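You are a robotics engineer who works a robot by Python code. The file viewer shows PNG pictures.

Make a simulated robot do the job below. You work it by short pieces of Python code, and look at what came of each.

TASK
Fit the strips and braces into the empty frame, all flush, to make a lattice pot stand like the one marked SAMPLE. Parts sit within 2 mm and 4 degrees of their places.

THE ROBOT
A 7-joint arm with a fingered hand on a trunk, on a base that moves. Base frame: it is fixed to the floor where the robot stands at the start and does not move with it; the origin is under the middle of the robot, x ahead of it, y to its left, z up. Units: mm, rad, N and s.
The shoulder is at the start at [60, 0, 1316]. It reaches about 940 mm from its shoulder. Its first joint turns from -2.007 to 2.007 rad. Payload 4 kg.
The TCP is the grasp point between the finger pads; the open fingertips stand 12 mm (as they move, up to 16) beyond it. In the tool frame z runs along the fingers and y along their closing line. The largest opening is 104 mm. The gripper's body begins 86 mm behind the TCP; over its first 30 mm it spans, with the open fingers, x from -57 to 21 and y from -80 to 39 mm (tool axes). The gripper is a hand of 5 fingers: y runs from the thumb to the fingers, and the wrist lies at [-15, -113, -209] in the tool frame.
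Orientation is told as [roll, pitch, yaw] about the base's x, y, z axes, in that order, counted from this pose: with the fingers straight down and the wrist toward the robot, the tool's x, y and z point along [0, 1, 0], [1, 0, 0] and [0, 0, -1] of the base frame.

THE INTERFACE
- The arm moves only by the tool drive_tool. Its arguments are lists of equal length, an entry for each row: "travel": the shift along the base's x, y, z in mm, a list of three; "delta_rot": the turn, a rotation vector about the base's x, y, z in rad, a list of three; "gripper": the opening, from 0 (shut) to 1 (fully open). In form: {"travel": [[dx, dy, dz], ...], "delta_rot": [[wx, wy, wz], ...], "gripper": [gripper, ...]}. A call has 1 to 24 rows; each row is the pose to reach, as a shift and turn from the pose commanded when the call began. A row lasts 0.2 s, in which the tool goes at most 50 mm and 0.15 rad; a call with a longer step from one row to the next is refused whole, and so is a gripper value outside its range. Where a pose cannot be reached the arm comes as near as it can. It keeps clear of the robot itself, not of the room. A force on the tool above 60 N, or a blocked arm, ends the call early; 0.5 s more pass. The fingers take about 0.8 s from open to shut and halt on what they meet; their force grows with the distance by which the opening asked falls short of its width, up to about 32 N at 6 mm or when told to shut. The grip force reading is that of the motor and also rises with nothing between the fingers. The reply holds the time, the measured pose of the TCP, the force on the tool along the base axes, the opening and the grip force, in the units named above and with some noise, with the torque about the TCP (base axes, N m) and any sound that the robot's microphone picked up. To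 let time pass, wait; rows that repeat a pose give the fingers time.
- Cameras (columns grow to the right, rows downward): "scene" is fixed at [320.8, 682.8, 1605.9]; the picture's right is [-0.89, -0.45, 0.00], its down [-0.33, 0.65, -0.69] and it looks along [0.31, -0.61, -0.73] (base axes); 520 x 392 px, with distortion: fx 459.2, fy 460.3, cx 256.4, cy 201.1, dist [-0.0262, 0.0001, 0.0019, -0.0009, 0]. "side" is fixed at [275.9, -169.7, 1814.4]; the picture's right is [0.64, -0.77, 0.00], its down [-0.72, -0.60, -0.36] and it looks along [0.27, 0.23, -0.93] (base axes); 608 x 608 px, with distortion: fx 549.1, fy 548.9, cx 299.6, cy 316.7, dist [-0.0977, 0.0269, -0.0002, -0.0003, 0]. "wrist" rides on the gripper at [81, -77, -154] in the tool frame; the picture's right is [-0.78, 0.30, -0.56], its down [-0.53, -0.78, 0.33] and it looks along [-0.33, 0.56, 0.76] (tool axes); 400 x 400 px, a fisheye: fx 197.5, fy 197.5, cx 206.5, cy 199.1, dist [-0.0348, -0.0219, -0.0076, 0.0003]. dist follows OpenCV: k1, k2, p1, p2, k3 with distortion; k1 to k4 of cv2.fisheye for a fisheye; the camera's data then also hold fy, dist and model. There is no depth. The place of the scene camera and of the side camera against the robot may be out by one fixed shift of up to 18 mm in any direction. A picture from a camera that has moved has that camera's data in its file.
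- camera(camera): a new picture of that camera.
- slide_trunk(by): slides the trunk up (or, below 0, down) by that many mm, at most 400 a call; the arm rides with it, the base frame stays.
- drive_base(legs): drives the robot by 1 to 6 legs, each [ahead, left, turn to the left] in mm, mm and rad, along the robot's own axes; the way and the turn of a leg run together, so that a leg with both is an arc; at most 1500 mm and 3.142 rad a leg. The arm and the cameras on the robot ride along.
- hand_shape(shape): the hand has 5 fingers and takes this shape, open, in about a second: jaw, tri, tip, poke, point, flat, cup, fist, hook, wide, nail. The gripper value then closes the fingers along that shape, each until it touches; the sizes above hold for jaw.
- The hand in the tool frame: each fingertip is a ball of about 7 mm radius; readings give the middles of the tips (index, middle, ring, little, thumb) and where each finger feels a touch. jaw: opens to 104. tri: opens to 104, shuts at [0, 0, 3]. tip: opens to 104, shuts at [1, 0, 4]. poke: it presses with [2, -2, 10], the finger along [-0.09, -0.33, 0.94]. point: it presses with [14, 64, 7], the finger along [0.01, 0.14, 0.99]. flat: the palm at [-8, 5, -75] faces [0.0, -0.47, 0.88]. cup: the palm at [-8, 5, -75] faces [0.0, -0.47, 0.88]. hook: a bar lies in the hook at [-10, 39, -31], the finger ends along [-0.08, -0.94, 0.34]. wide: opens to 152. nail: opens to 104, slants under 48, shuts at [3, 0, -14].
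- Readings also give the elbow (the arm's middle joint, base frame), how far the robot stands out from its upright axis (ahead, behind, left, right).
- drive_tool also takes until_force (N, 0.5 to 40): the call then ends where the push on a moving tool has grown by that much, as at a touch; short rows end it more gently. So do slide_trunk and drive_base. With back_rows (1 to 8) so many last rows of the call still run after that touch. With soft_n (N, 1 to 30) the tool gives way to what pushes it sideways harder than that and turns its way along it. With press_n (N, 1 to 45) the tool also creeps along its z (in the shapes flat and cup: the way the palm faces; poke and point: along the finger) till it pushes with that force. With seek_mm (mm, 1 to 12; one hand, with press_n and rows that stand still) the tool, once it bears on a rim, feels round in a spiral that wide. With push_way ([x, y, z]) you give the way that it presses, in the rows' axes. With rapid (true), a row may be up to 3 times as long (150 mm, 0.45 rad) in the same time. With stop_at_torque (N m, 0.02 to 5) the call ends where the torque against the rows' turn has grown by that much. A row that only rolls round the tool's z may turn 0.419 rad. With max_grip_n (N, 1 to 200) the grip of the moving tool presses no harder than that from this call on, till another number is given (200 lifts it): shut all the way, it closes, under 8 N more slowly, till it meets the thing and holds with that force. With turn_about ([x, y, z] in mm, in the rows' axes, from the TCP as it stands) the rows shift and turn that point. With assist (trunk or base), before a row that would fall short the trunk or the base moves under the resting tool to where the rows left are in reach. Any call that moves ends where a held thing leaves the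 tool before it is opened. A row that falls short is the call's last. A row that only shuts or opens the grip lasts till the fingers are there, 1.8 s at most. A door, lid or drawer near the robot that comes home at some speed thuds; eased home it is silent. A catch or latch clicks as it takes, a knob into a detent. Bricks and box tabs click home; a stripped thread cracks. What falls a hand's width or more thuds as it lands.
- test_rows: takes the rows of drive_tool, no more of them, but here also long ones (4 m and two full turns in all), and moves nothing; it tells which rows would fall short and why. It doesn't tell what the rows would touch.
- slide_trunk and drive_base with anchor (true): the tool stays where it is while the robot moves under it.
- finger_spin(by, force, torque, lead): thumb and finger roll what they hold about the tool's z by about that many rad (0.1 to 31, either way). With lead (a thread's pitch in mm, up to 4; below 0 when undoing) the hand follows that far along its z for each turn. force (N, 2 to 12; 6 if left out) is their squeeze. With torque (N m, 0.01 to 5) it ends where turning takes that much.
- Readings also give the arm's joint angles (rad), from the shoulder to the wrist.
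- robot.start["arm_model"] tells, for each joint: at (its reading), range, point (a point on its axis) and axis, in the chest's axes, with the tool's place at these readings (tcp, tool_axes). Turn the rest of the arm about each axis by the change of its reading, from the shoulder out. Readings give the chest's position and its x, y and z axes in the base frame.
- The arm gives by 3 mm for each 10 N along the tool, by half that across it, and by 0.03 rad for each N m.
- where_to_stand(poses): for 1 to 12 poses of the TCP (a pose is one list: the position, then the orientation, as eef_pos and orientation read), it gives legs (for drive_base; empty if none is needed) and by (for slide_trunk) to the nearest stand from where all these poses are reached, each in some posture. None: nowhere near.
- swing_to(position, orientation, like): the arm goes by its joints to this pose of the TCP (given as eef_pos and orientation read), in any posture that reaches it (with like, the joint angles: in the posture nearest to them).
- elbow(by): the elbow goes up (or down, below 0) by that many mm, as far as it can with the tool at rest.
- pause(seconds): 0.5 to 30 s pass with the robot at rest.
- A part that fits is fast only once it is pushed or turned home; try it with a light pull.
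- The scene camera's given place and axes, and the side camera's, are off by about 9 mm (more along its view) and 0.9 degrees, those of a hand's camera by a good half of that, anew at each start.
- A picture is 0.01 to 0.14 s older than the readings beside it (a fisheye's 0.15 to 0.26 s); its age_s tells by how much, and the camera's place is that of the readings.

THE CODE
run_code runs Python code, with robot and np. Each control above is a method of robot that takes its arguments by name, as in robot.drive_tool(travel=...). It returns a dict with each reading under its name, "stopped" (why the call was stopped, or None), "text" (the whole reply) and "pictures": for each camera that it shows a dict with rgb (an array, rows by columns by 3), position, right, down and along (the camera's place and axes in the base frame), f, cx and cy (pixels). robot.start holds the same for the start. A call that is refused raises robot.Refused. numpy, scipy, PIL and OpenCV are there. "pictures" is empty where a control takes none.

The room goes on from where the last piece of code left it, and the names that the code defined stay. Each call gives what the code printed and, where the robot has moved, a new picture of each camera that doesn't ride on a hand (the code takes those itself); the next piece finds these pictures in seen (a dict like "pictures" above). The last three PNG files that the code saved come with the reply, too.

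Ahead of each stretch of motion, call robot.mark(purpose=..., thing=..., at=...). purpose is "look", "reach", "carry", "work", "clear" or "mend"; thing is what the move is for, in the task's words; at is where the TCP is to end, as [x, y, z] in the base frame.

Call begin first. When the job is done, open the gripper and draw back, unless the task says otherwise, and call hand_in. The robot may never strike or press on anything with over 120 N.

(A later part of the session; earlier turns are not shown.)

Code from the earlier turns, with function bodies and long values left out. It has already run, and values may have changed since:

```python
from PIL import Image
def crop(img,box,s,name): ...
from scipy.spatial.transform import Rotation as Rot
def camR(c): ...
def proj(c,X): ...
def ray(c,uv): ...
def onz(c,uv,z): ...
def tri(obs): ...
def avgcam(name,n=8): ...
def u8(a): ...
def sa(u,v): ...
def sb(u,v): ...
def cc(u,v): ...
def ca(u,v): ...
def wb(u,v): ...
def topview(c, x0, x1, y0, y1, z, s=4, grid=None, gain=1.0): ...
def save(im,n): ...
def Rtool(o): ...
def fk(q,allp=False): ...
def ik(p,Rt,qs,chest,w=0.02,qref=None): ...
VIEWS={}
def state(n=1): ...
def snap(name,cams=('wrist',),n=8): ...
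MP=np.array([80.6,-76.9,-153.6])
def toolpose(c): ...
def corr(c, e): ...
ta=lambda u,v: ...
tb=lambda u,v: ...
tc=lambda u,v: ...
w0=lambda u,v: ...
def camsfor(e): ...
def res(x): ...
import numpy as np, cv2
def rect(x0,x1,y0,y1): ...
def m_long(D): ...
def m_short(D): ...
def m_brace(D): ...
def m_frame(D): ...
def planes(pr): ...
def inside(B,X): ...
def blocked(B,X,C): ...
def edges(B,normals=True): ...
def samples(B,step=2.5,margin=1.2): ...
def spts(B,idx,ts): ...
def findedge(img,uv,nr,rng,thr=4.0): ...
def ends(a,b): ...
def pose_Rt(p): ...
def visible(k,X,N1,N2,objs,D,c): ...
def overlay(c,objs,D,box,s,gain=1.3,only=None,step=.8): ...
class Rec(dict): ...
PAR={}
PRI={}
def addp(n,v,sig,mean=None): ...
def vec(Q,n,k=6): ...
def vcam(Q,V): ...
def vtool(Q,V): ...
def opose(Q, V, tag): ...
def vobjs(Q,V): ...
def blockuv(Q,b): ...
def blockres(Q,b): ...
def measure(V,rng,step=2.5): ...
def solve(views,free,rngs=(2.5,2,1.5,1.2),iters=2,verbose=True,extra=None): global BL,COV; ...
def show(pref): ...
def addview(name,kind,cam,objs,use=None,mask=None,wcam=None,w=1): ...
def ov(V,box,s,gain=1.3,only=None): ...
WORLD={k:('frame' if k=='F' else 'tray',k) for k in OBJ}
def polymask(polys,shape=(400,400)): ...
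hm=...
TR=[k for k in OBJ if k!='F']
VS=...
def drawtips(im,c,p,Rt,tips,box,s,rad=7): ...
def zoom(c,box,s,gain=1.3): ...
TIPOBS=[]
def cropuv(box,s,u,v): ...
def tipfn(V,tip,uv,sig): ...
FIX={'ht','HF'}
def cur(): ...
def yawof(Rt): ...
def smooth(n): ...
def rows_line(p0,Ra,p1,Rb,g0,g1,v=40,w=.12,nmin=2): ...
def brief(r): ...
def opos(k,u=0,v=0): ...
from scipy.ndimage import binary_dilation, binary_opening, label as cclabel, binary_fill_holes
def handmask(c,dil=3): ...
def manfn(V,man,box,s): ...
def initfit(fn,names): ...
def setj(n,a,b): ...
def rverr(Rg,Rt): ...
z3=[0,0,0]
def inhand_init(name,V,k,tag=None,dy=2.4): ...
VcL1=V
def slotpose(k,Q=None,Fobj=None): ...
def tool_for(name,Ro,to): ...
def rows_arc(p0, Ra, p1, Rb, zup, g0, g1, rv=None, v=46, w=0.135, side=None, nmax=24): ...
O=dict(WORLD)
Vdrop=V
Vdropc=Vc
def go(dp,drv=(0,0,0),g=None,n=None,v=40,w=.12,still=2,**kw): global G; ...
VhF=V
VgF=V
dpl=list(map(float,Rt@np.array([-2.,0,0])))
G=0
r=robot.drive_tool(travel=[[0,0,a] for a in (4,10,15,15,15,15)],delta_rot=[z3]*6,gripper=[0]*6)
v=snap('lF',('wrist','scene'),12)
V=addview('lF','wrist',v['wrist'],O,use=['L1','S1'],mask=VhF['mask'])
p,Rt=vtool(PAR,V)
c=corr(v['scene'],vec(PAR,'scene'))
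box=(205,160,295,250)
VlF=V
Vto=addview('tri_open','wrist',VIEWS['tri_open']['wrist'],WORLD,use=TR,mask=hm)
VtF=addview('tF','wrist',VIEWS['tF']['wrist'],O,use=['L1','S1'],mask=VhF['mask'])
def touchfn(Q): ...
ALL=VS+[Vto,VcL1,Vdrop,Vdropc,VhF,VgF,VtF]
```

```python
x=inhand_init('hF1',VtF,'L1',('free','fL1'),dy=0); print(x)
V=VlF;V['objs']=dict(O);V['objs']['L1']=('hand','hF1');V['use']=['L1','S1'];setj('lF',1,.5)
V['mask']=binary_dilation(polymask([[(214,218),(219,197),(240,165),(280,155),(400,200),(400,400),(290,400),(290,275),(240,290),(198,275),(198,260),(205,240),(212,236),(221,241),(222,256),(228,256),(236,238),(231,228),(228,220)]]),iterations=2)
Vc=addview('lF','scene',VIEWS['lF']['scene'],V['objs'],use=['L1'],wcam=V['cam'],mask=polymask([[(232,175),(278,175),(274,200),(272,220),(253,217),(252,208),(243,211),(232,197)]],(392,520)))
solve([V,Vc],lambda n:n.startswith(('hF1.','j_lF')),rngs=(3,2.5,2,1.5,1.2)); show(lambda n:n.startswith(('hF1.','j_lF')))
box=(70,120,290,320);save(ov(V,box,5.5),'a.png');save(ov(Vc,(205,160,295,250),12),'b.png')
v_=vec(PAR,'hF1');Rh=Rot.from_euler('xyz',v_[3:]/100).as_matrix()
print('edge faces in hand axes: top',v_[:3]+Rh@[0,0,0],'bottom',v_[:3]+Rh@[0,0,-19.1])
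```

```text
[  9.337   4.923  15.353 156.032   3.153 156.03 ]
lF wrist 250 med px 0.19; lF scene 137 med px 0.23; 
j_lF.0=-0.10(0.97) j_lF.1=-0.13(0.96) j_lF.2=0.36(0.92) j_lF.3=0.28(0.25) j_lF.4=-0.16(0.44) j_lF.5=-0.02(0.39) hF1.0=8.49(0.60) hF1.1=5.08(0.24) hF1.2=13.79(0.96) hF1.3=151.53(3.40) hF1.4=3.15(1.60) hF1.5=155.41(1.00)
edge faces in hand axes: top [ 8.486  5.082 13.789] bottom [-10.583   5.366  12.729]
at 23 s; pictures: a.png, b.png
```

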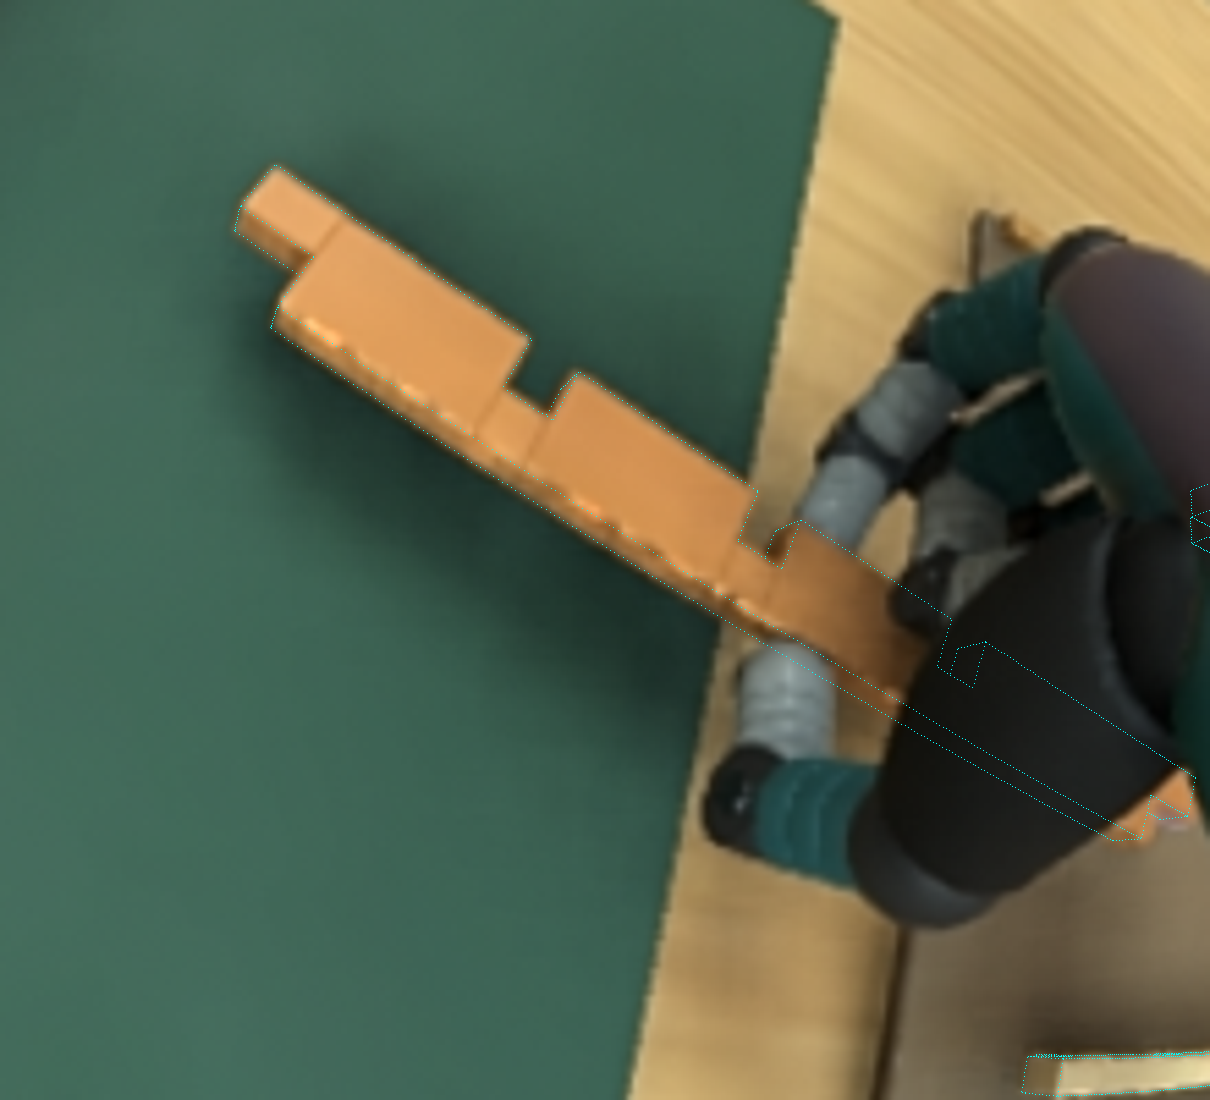

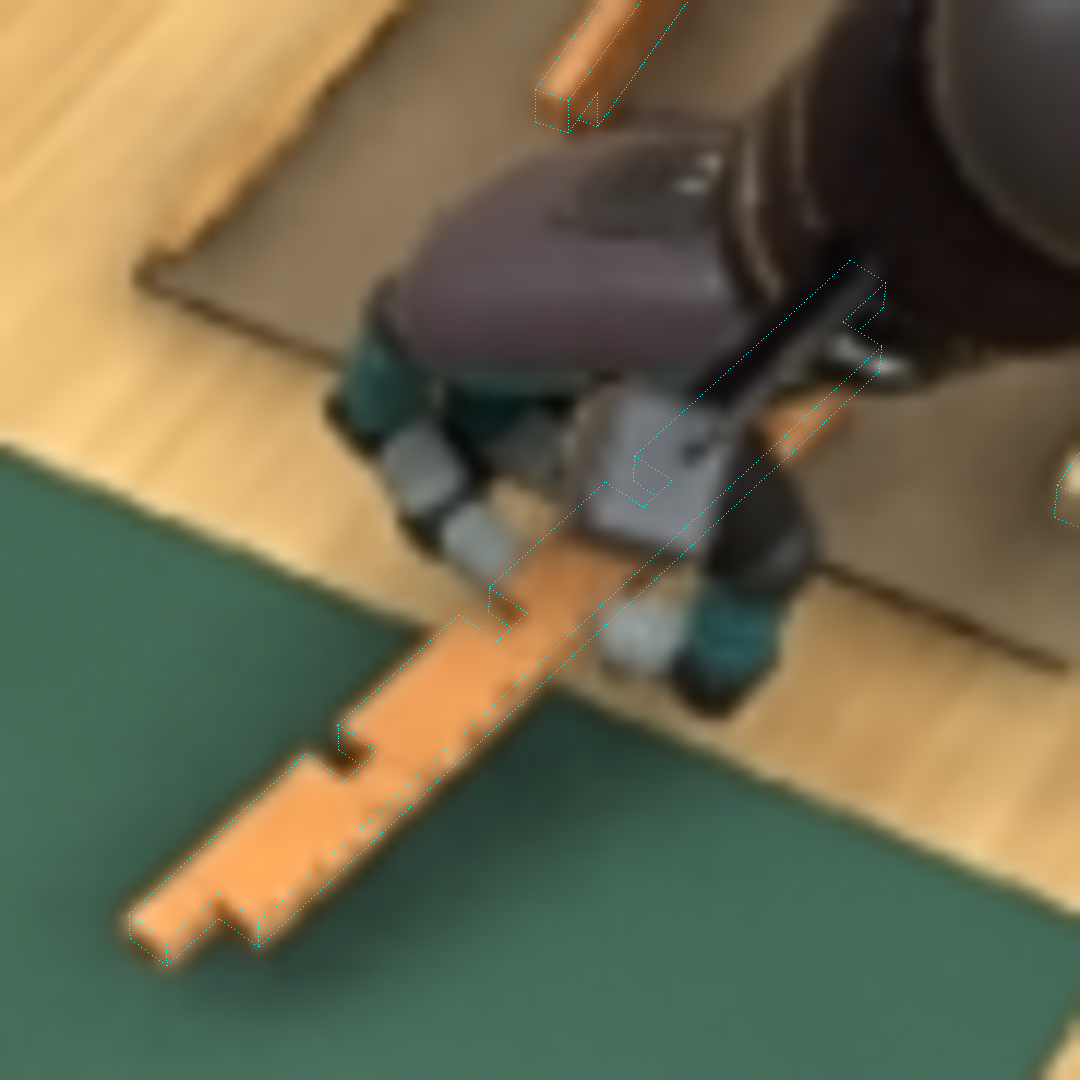

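```python
p,Rt=vtool(PAR,V)
for nm,a,b in (('thumb knuckle',(748,797),(715,672)),('index DIP',(850,455),(435,520))):
    X,e=tri([(vcam(PAR,V),cropuv((70,120),5.5,*a)),(vcam(PAR,Vc),cropuv((205,160),12,*b))]); print(nm,Rt.T@(X-p),np.round(e,1).tolist())
    if nm[0]=='t': KN=Rt.T@(X-p)
def flatpose(phi,vP=-8):
    Rf,tf=opose(PAR,None,WORLD['F']); Rl=Rot.from_euler('x',np.pi/2-phi).as_matrix(); P_=np.array([0,-PAR['w']/2,-9.5])
    return Rf@Rl, tf+Rf@(np.array([0,vP,0.])-Rl@P_)
Ro,to=flatpose(np.radians(20)); pt,Rtt=tool_for('hF1',Ro,to); print(pt,yawof(Rtt))
Rf,tf=opose(PAR,None,WORLD['F'])
for nm,X in (('knuckle',KN),('knuckle open',KN+[0,-6,0]),('thumb tip',np.array([2,-17,-15.5])),('thumb tip open',np.array([2,-23,-15.5])),('camera',MP),('wrist',np.array([-15,-113,-209]))): print(nm,Rf.T@(pt+Rtt@X-tf))
rows=rows_arc(p,Rt,pt+[0,0,22],Rtt,826,0,0,v=32,w=.08);print(np.round(rows['travel']));print(robot.test_rows(**rows)['text'])
```

```text
thumb knuckle [  4.379 -40.046 -20.8  ] [[1.3, 1.4], [-0.6, 0.3]]
index DIP [  2.465  29.014 -14.118] [[0.9, -0.2], [-0.0, 0.4]]
[649.297 365.064 800.902] [ 0.026 -0.294 -0.029]
knuckle [-1.731 32.849 -0.489]
knuckle open [-1.831 38.59  -2.228]
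thumb tip [-3.558  9.202  1.059]
thumb tip open [-3.658 14.944 -0.68 ]
camera [ 69.65  108.428 117.817]
wrist [-28.234 156.6   157.942]
[[  0.   0.   8.]
 [ -0.   7.  22.]
 [ -1.  30.  34.]
 [ -2.  59.  38.]
 [ -3.  90.  38.]
 [ -4. 120.  38.]
 [ -5. 151.  38.]
 [ -7. 181.  38.]
 [ -8. 211.  38.]
 [ -9. 242.  38.]
 [-10. 268.  37.]
 [-10. 284.  36.]
 [-10. 291.  35.]]
every row is in reach
fingertips at the last pose, as now bent (base frame): [[660.0, 367.0, 839.0], [630.0, 355.0, 873.0], [626.0, 339.0, 880.0], [623.0, 327.0, 884.0], [629.0, 367.0, 832.0]]
at 23 s; pictures: scene, side
```

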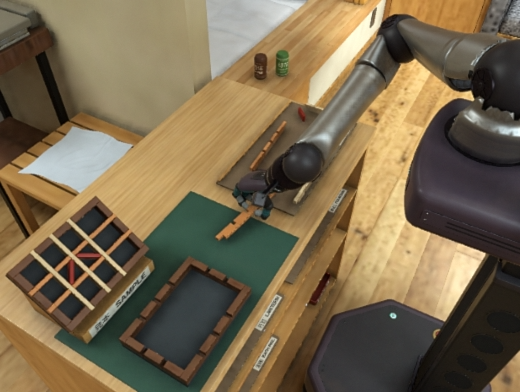

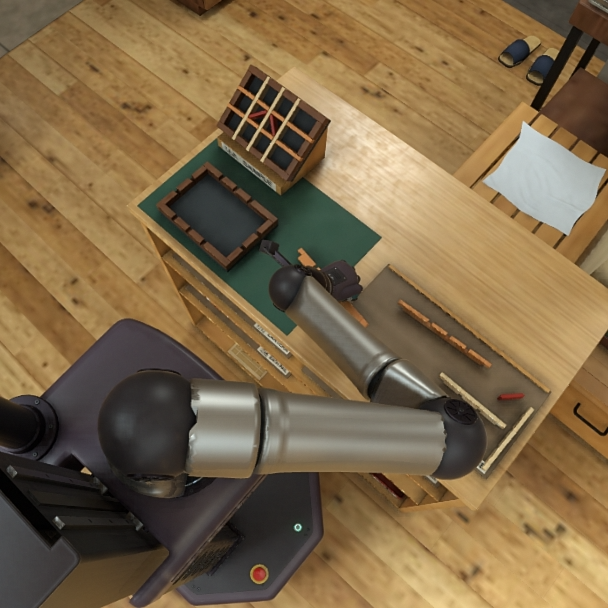

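```python
Ro,to=flatpose(np.radians(25)); pt,Rtt=tool_for('hF1',Ro,to)
def still(rows,n=1): return {k:v+[v[-1]]*n for k,v in rows.items()}
rows=still(rows_arc(p,Rt,pt+[0,0,22],Rtt,827,0,0,v=32,w=.08),1)
robot.mark(purpose='mend',thing='long strip',at=[float(x) for x in pt])
r=robot.drive_tool(**rows); brief(r)
v=snap('aF',('wrist','side','scene'),12); v['r']=r
def clone(a,b,sig=[3,3,3,15,6,6]):
    for i in range(6): addp(f'{b}.{i}',PAR[f'{a}.{i}'],sig[i])
clone('hF1','hF2')
O={'F':WORLD['F'],'L1':('hand','hF2')}
V=addview('aF','wrist',v['wrist'],O,mask=VlF['mask']); setj('aF',1.5,.8)
Vs=addview('aF','side',v['side'],O,wcam=v['wrist']);Vc=addview('aF','scene',v['scene'],O,wcam=v['wrist'])
save(ov(V,(50,90,310,340),5,1.2),'a.png');save(ov(Vs,(150,145,300,280),8),'b.png');save(ov(Vc,(110,235,270,392),7),'c.png')
```

```text
{'stopped': None, 'time_s': 26.3, 'eef_pos': [649.3, 363.9, 824.7], 'orientation': [0.026, -0.378, -0.033], 'wrist_force': [-0.1, 0.3, 1.2], 'ft_torque': [-0.01, -0.02, 0.01], 'gripper_width': 15.1, 'grip_force': 2.6, 'shape': 'nail', 'fingertips': [[3.2, 13.2, -13.4], [-9.2, -3.8, -54.1], [-24.7, -5.5, -62.1], [-37.9, -7.1, -66.9], [2.1, -17.1, -15.5]], 'touch': [[2.7, 9.3, -13.4], None, None, None, [2.3, -11.1, -15.4]], 'joint angles': [-0.065, 1.984, 1.147, 1.674, 0.143, -1.67, -1.072], "joints allow a turn about the tool's z of": [0.0, -4.887]}
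at 26 s; pictures: scene, side, a.png, b.png, c.png
```

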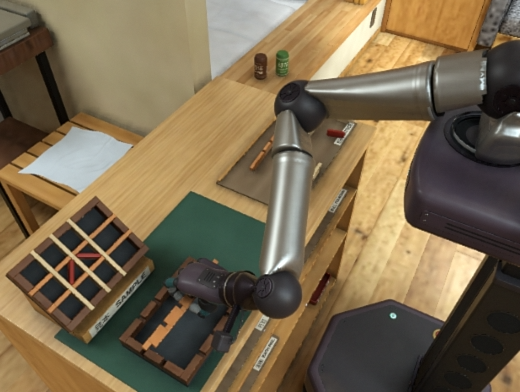

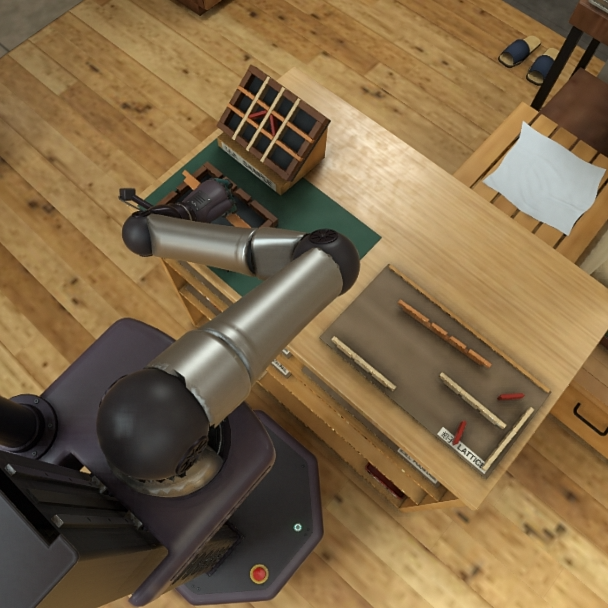

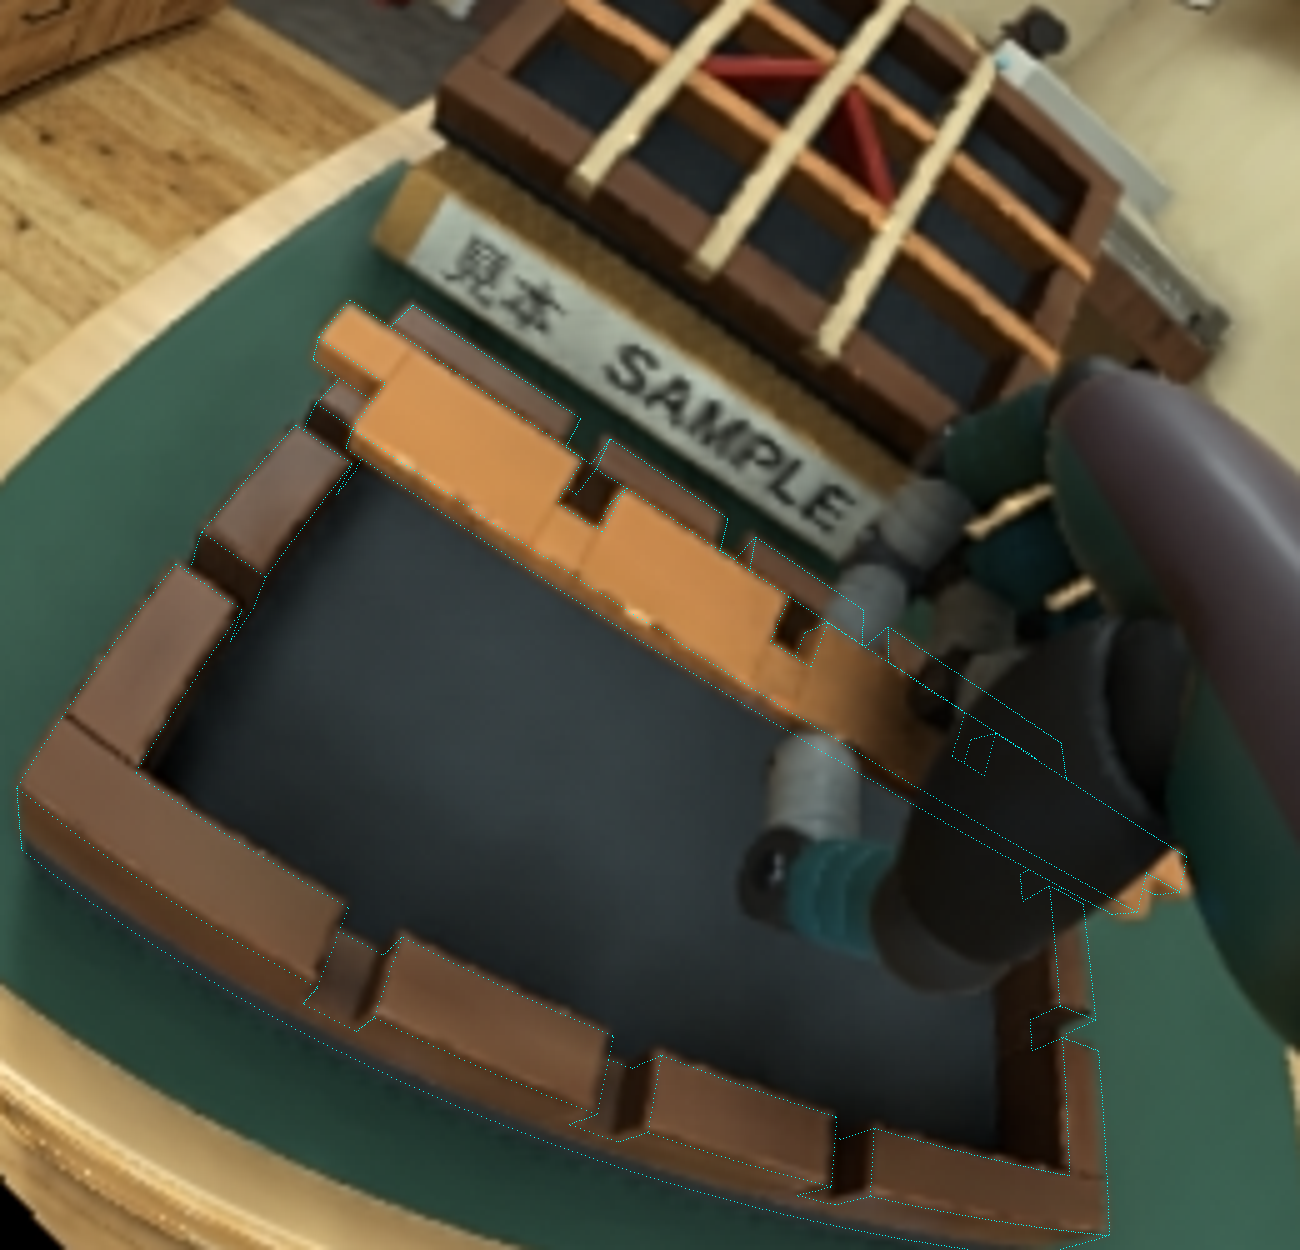

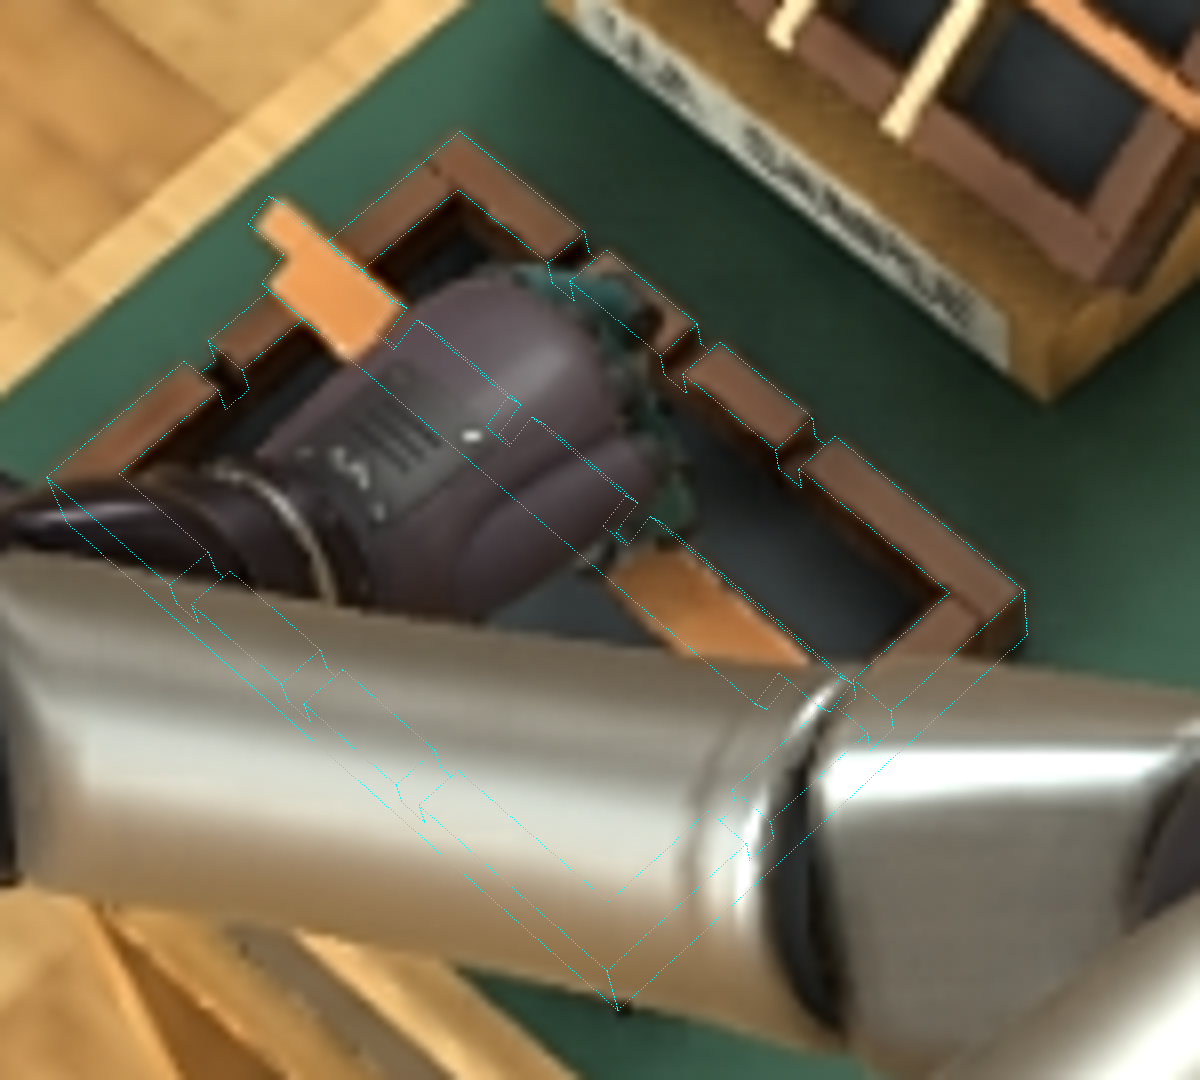

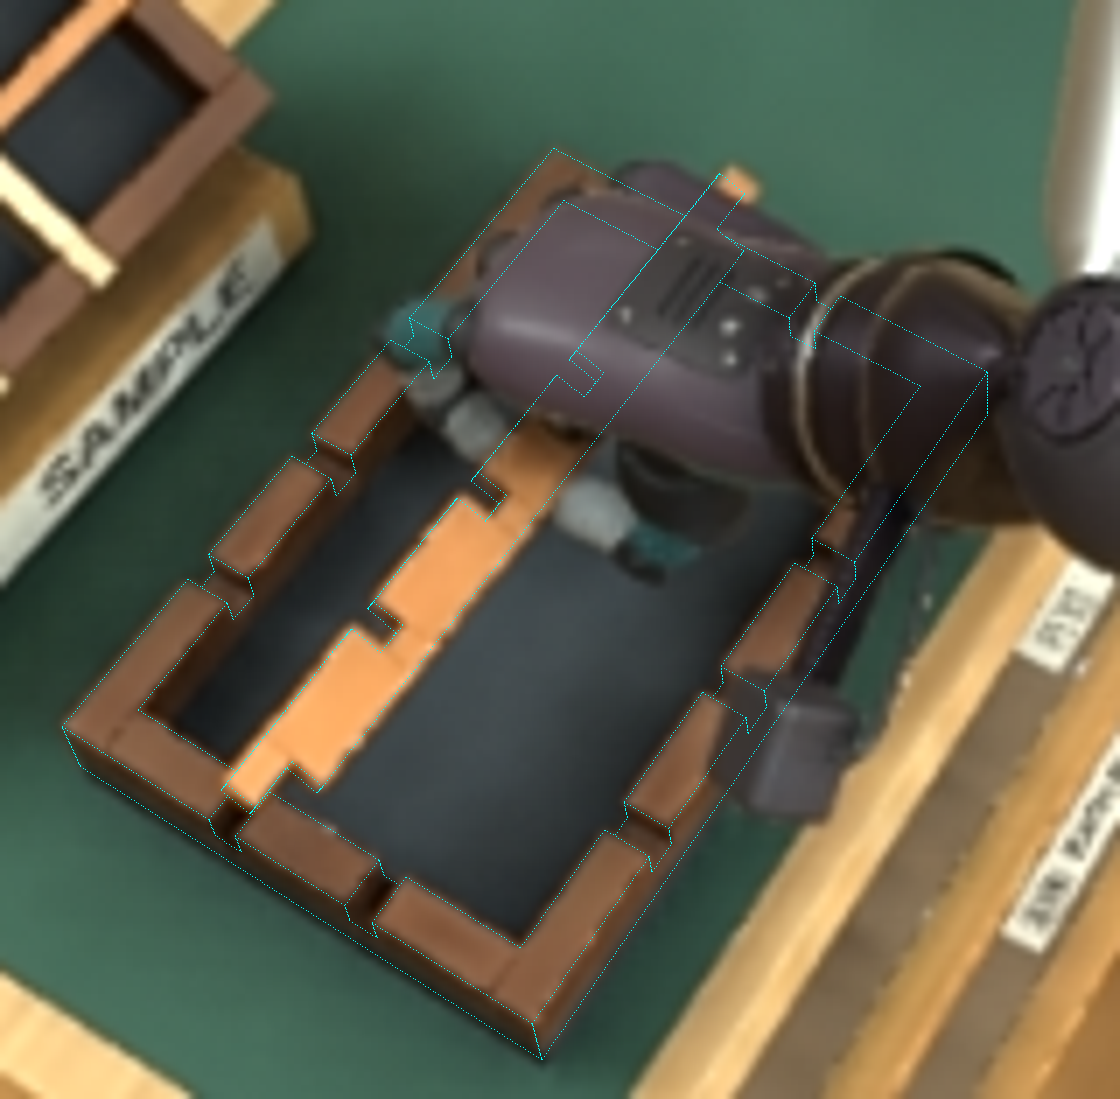

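```python
_rays={}
def robotmask(V,r,dil=1):
    c=vcam(PAR,V);Hh,Ww=V['cam']['rgb'].shape[:2]
    if V['kind'] not in _rays:
        uu,vv=np.meshgrid(np.arange(Ww),np.arange(Hh));_rays[V['kind']]=ray(c,np.c_[uu.ravel(),vv.ravel()])
    d=_rays[V['kind']];p,Rt=vtool(PAR,V);T=lambda x:p+Rt@np.array(x,float);tp=np.array(r['fingertips'])
    wr=T([-15,-113,-209]);el=np.array(r['elbow']);sh=np.array(r['chest position'])+[60,0,0]
    caps=[(el,wr,50),(sh,el,66),(wr,T([-15,-50,-122]),40),(T([-16,-45,-115]),T([-16,10,-62]),42),(T([0,-85,-170]),T([85,-82,-162]),21),
          (T([-5,-35,-70]),T([0,tp[4][1]-14,-25]),17),(T([0,tp[4][1]-14,-25]),T(tp[4]),11)]
    for i in (0,1): caps+=[(T([tp[i][0],28,-60]),T([tp[i][0],tp[i][1]+22,-28]),13),(T([tp[i][0],tp[i][1]+22,-28]),T(tp[i]),10)]
    m=np.zeros(len(d),bool)
    for a,b,rad in caps:
        n=max(2,int(np.linalg.norm(b-a)/rad*3)+1)
        for t in np.linspace(0,1,n):
            w=a+(b-a)*t-c['position'];L=np.linalg.norm(w); m|=(d@w)>np.sqrt(max(L*L-rad*rad,0))
    return binary_dilation(m.reshape(Hh,Ww),iterations=dil)
Vs['mask']=robotmask(Vs,r);Vc['mask']=robotmask(Vc,r)
def showmask(V,box,s,gain=1.3):
    im=ov(V,box,s,gain);mm=np.array(Image.fromarray(V['mask'][box[1]:box[3],box[0]:box[2]]).resize(im.shape[1::-1]));im[mm]=im[mm]//2+np.array([0,0,60],np.uint8);return im
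VaF=[V,Vs,Vc]
ALL+= [VlF]+VaF
solve(ALL,lambda n:n not in FIX,rngs=(2,1.5,1.2),extra=TIPOBS+[touchfn]); show(lambda n:not n.startswith(('j_','hL1','h2','B1','B2','S2','S3')) or n.startswith('j_aF'))
def relF(V,k):
    R,t=opose(PAR,V,V['objs'][k]);Rf,tf=opose(PAR,V,V['objs']['F']);return Rf.T@(t-tf),Rot.from_matrix(Rf.T@R).as_euler('xyz')
print(relF(V,'L1'));Ro,to=flatpose(np.radians(25));Rf,tf=opose(PAR,None,WORLD['F']);print(Rf.T@(to-tf))
save(showmask(V,(50,90,310,340),5,1.2),'a.png');save(showmask(Vs,(150,145,300,280),6),'b.png');save(showmask(Vc,(110,235,270,392),6),'c.png')
```

```text
s0 side 2357 med px 0.12; c0 scene 2302 med px 0.15; start wrist 1359 med px 0.18; base wrist 1365 med px 0.17; trunk wrist 1363 med px 0.17; hL1 wrist 514 med px 0.19; gL1 wrist 514 med px 0.25; tri_open wrist 1353 med px 0.17; cL1 wrist 326 med px 0.23; drop wrist 748 med px 0.20; dropc scene 1242 med px 0.20; hF wrist 356 med px 0.19; gF wrist 246 med px 0.20; tF wrist 236 med px 0.18; lF wrist 249 med px 0.18; aF wrist 762 med px 0.32; aF side 298 med px 0.15; aF scene 619 med px 0.21; 
LL=214.80(0.44) LS=151.73(0.42) w=7.72(0.10) H=19.20(0.12) ws=8.91(0.19) tl=14.05(0.26) hn=9.56(0.14) hs=10.42(0.93) ht=9.20(0.00) n1=54.07(0.15) p=44.01(0.11) LB=49.45(1.07) wb=7.05(0.37) kb=4.60(0.85) HB=19.15(0.71) FL=215.56(0.40) FS=151.43(0.32) r=13.63(0.11) HF=22.00(0.00) HT=26.00(2.00) wf=8.82(0.18) hf=9.66(0.34) side.0=-1.10(2.83) side.1=1.35(2.48) side.2=5.87(1.47) side.3=2.94(3.19) side.4=4.87(2.45) side.5=-10.10(2.06) bias_side=-0.03(0.04) scene.0=4.81(1.88) scene.1=4.76(1.97) scene.2=17.13(1.72) scene.3=0.40(2.30) scene.4=21.45(1.46) scene.5=-14.52(2.23) bias_scene=-0.01(0.03) wrist.0=0.35(1.52) wrist.1=-4.34(1.41) wrist.2=0.73(1.08) wrist.3=4.05(0.53) wrist.4=-5.96(0.57) wrist.5=0.09(0.66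) bias_wrist=-0.06(0.03) zF=809.69(0.83) zT=786.86(0.67) L1.x=651.26(0.48) L1.y=-77.67(0.63) L1.a=116.12(0.17) L2.x=728.12(0.54) L2.y=-151.75(0.63) L2.a=-154.05(0.21) S1.x=579.14(0.47) S1.y=-68.71(0.62) S1.a=155.08(0.16) F.x=638.19(0.73) F.y=370.71(0.77) F.a=152.35(0.15) fL1.0=670.09(0.50) fL1.1=76.32(0.59) fL1.2=789.62(0.62) fL1.3=156.31(0.91) fL1.4=2.94(0.52) fL1.5=136.98(0.33) hF1.0=8.41(0.79) hF1.1=5.18(0.52) hF1.2=14.10(1.20) hF1.3=151.52(3.62) hF1.4=4.07(2.03) hF1.5=154.78(1.28) hF2.0=8.77(0.55) hF2.1=5.00(0.53) hF2.2=13.79(0.89) hF2.3=149.76(2.93) hF2.4=5.91(0.87) hF2.5=154.20(0.45) j_aF.0=-0.37(1.23) j_aF.1=0.87(1.24) j_aF.2=-1.11(1.12) j_aF.3=-0.61(0.59) j_aF.4=-0.26(0.60) j_aF.5=0.42(0.59)
(array([ -0.491, -13.741,  30.777]), array([ 1.12 ,  0.019, -0.025]))
[ -0.    -14.978   7.514]
at 26 s; pictures: a.png, b.png, c.png
```

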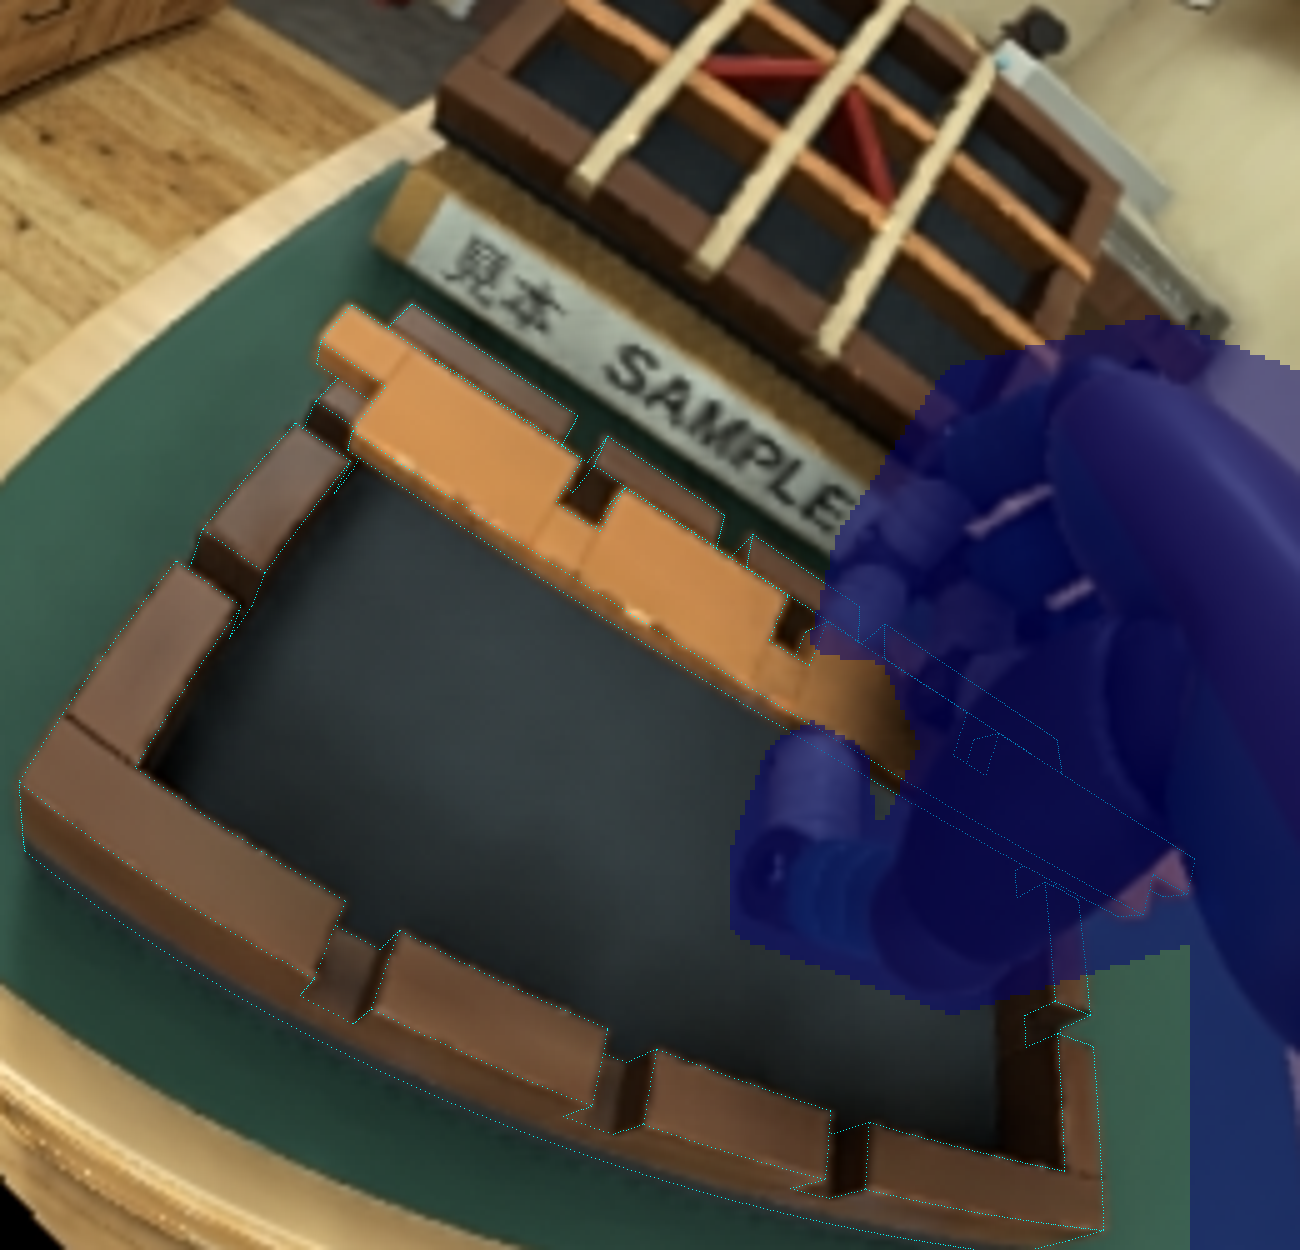

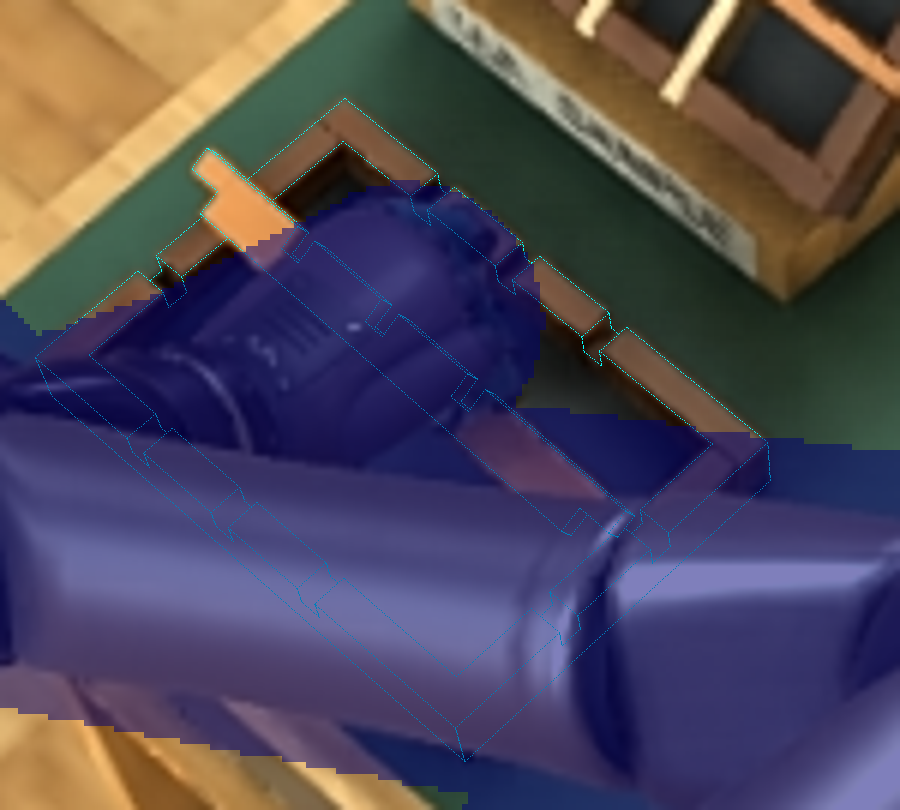

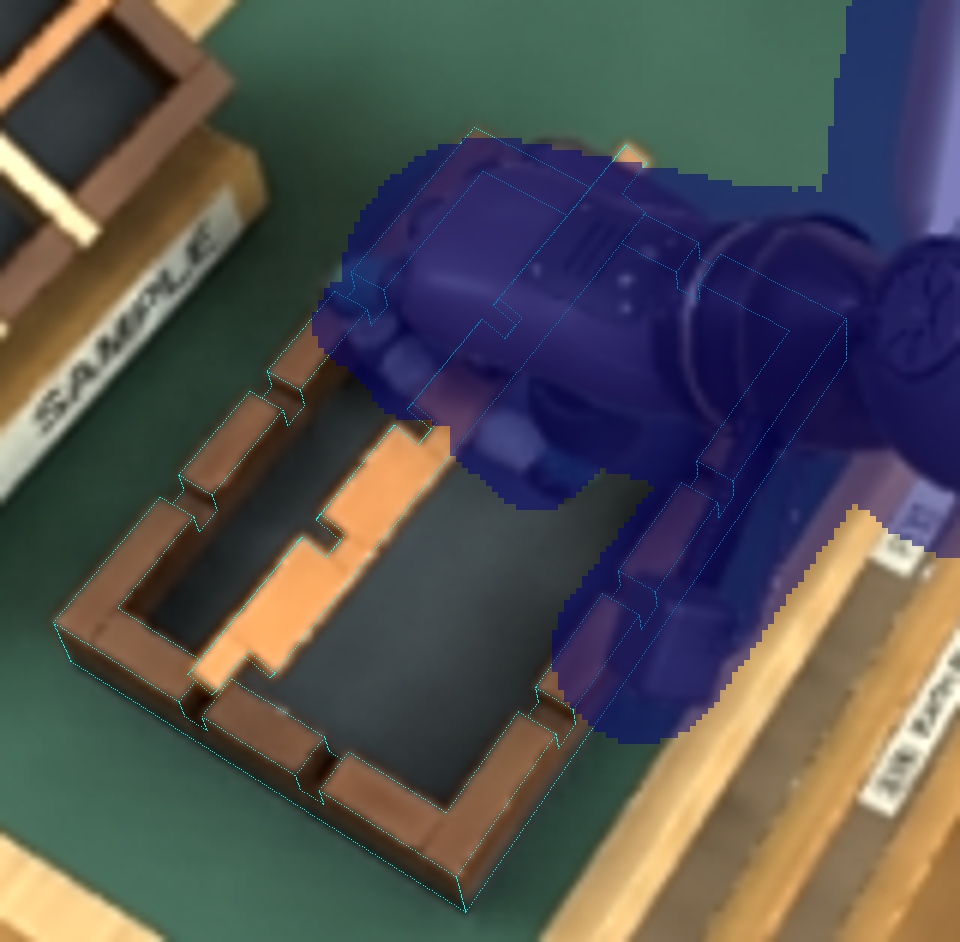

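```python
PAR['HF']=19.2;PAR['HT']=23.;PRI['HT']=(23,1.);PAR['ht']=9.6
V['mask']=binary_dilation(polymask([[(214,218),(219,197),(240,172),(265,160),(280,160),(400,200),(400,400),(310,400),(305,298),(290,284),(284,268),(288,258),(285,257),(272,271),(240,289),(198,275),(198,260),(205,240),(212,236),(221,241),(222,256),(228,256),(236,238),(231,228),(228,220)]]),iterations=2)
NM=V['mask']
solve(ALL,lambda n:n not in FIX,rngs=(2,1.5,1.2),extra=TIPOBS+[touchfn]); show(lambda n:not n.startswith(('j_','hL1','h2','B1','B2','S2','S3')) or n.startswith('j_aF'))
print(relF(V,'L1'))
def resplot(V,box,s,k=10,gain=1.3):
    im=zoom(V['cam'],box,s,gain)
    for b in BL:
        if b['V'] is V:
            uv=blockuv(PAR,b);d=((b['m']-uv)*b['nr']).sum(1)
            for a,n_,dd in zip(uv,b['nr'],d):
                A=(a+.5-box[:2])*s-.5;Z=A+n_*dd*s*k/3;cv2.line(im,tuple(map(int,A.round())),tuple(map(int,Z.round())),(0,255,255),1);cv2.circle(im,tuple(map(int,A.round())),1,(255,0,0),-1)
    return im
save(resplot(V,(50,140,310,345),5.5),'a.png')
```

```text
s0 side 2243 med px 0.11; c0 scene 2187 med px 0.13; start wrist 1365 med px 0.19; base wrist 1373 med px 0.17; trunk wrist 1367 med px 0.17; hL1 wrist 514 med px 0.20; gL1 wrist 518 med px 0.26; tri_open wrist 1359 med px 0.17; cL1 wrist 327 med px 0.24; drop wrist 704 med px 0.18; dropc scene 1116 med px 0.16; hF wrist 356 med px 0.18; gF wrist 246 med px 0.19; tF wrist 236 med px 0.18; lF wrist 249 med px 0.19; aF wrist 753 med px 0.27; aF side 267 med px 0.11; aF scene 577 med px 0.19; 
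LL=214.81(0.44) LS=151.72(0.42) w=7.72(0.10) H=19.24(0.12) ws=8.90(0.19) tl=14.01(0.26) hn=9.57(0.14) hs=10.48(0.92) ht=9.60(0.00) n1=54.04(0.15) p=44.00(0.11) LB=49.43(1.07) wb=7.04(0.37) kb=4.60(0.85) HB=19.18(0.71) FL=215.49(0.40) FS=151.53(0.32) r=13.75(0.11) HF=19.20(0.00) HT=21.13(0.52) wf=8.77(0.18) hf=9.64(0.33) side.0=-1.25(2.85) side.1=0.97(2.51) side.2=6.15(1.47) side.3=2.53(3.21) side.4=5.19(2.48) side.5=-10.13(2.07) bias_side=-0.03(0.04) scene.0=3.98(1.90) scene.1=5.48(1.98) scene.2=16.61(1.73) scene.3=-0.53(2.31) scene.4=21.49(1.46) scene.5=-15.27(2.25) bias_scene=-0.02(0.03) wrist.0=-0.04(1.52) wrist.1=-4.50(1.41) wrist.2=0.80(1.08) wrist.3=4.11(0.53) wrist.4=-6.10(0.57) wrist.5=-0.01(0.66) bias_wrist=-0.07(0.03) zF=809.71(0.83) zT=787.01(0.67) L1.x=651.23(0.48) L1.y=-77.56(0.63) L1.a=116.14(0.17) L2.x=728.12(0.54) L2.y=-151.66(0.63) L2.a=-154.02(0.21) S1.x=579.10(0.47) S1.y=-68.63(0.62) S1.a=155.09(0.16) F.x=638.06(0.73) F.y=370.73(0.77) F.a=152.38(0.15) fL1.0=670.07(0.50) fL1.1=76.38(0.59) fL1.2=789.70(0.62) fL1.3=156.33(0.91) fL1.4=3.07(0.52) fL1.5=136.89(0.33) hF1.0=8.37(0.79) hF1.1=5.24(0.52) hF1.2=14.17(1.20) hF1.3=151.46(3.61) hF1.4=4.31(2.04) hF1.5=154.59(1.28) hF2.0=8.56(0.52) hF2.1=5.04(0.53) hF2.2=14.14(0.79) hF2.3=150.31(2.89) hF2.4=6.25(0.62) hF2.5=154.01(0.37) j_aF.0=-0.56(1.22) j_aF.1=0.84(1.25) j_aF.2=-1.05(1.12) j_aF.3=-0.57(0.59) j_aF.4=-0.38(0.60) j_aF.5=0.29(0.59)
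(array([ -0.598, -13.603,  30.889]), array([ 1.126,  0.022, -0.028]))
at 26 s; pictures: a.png
```

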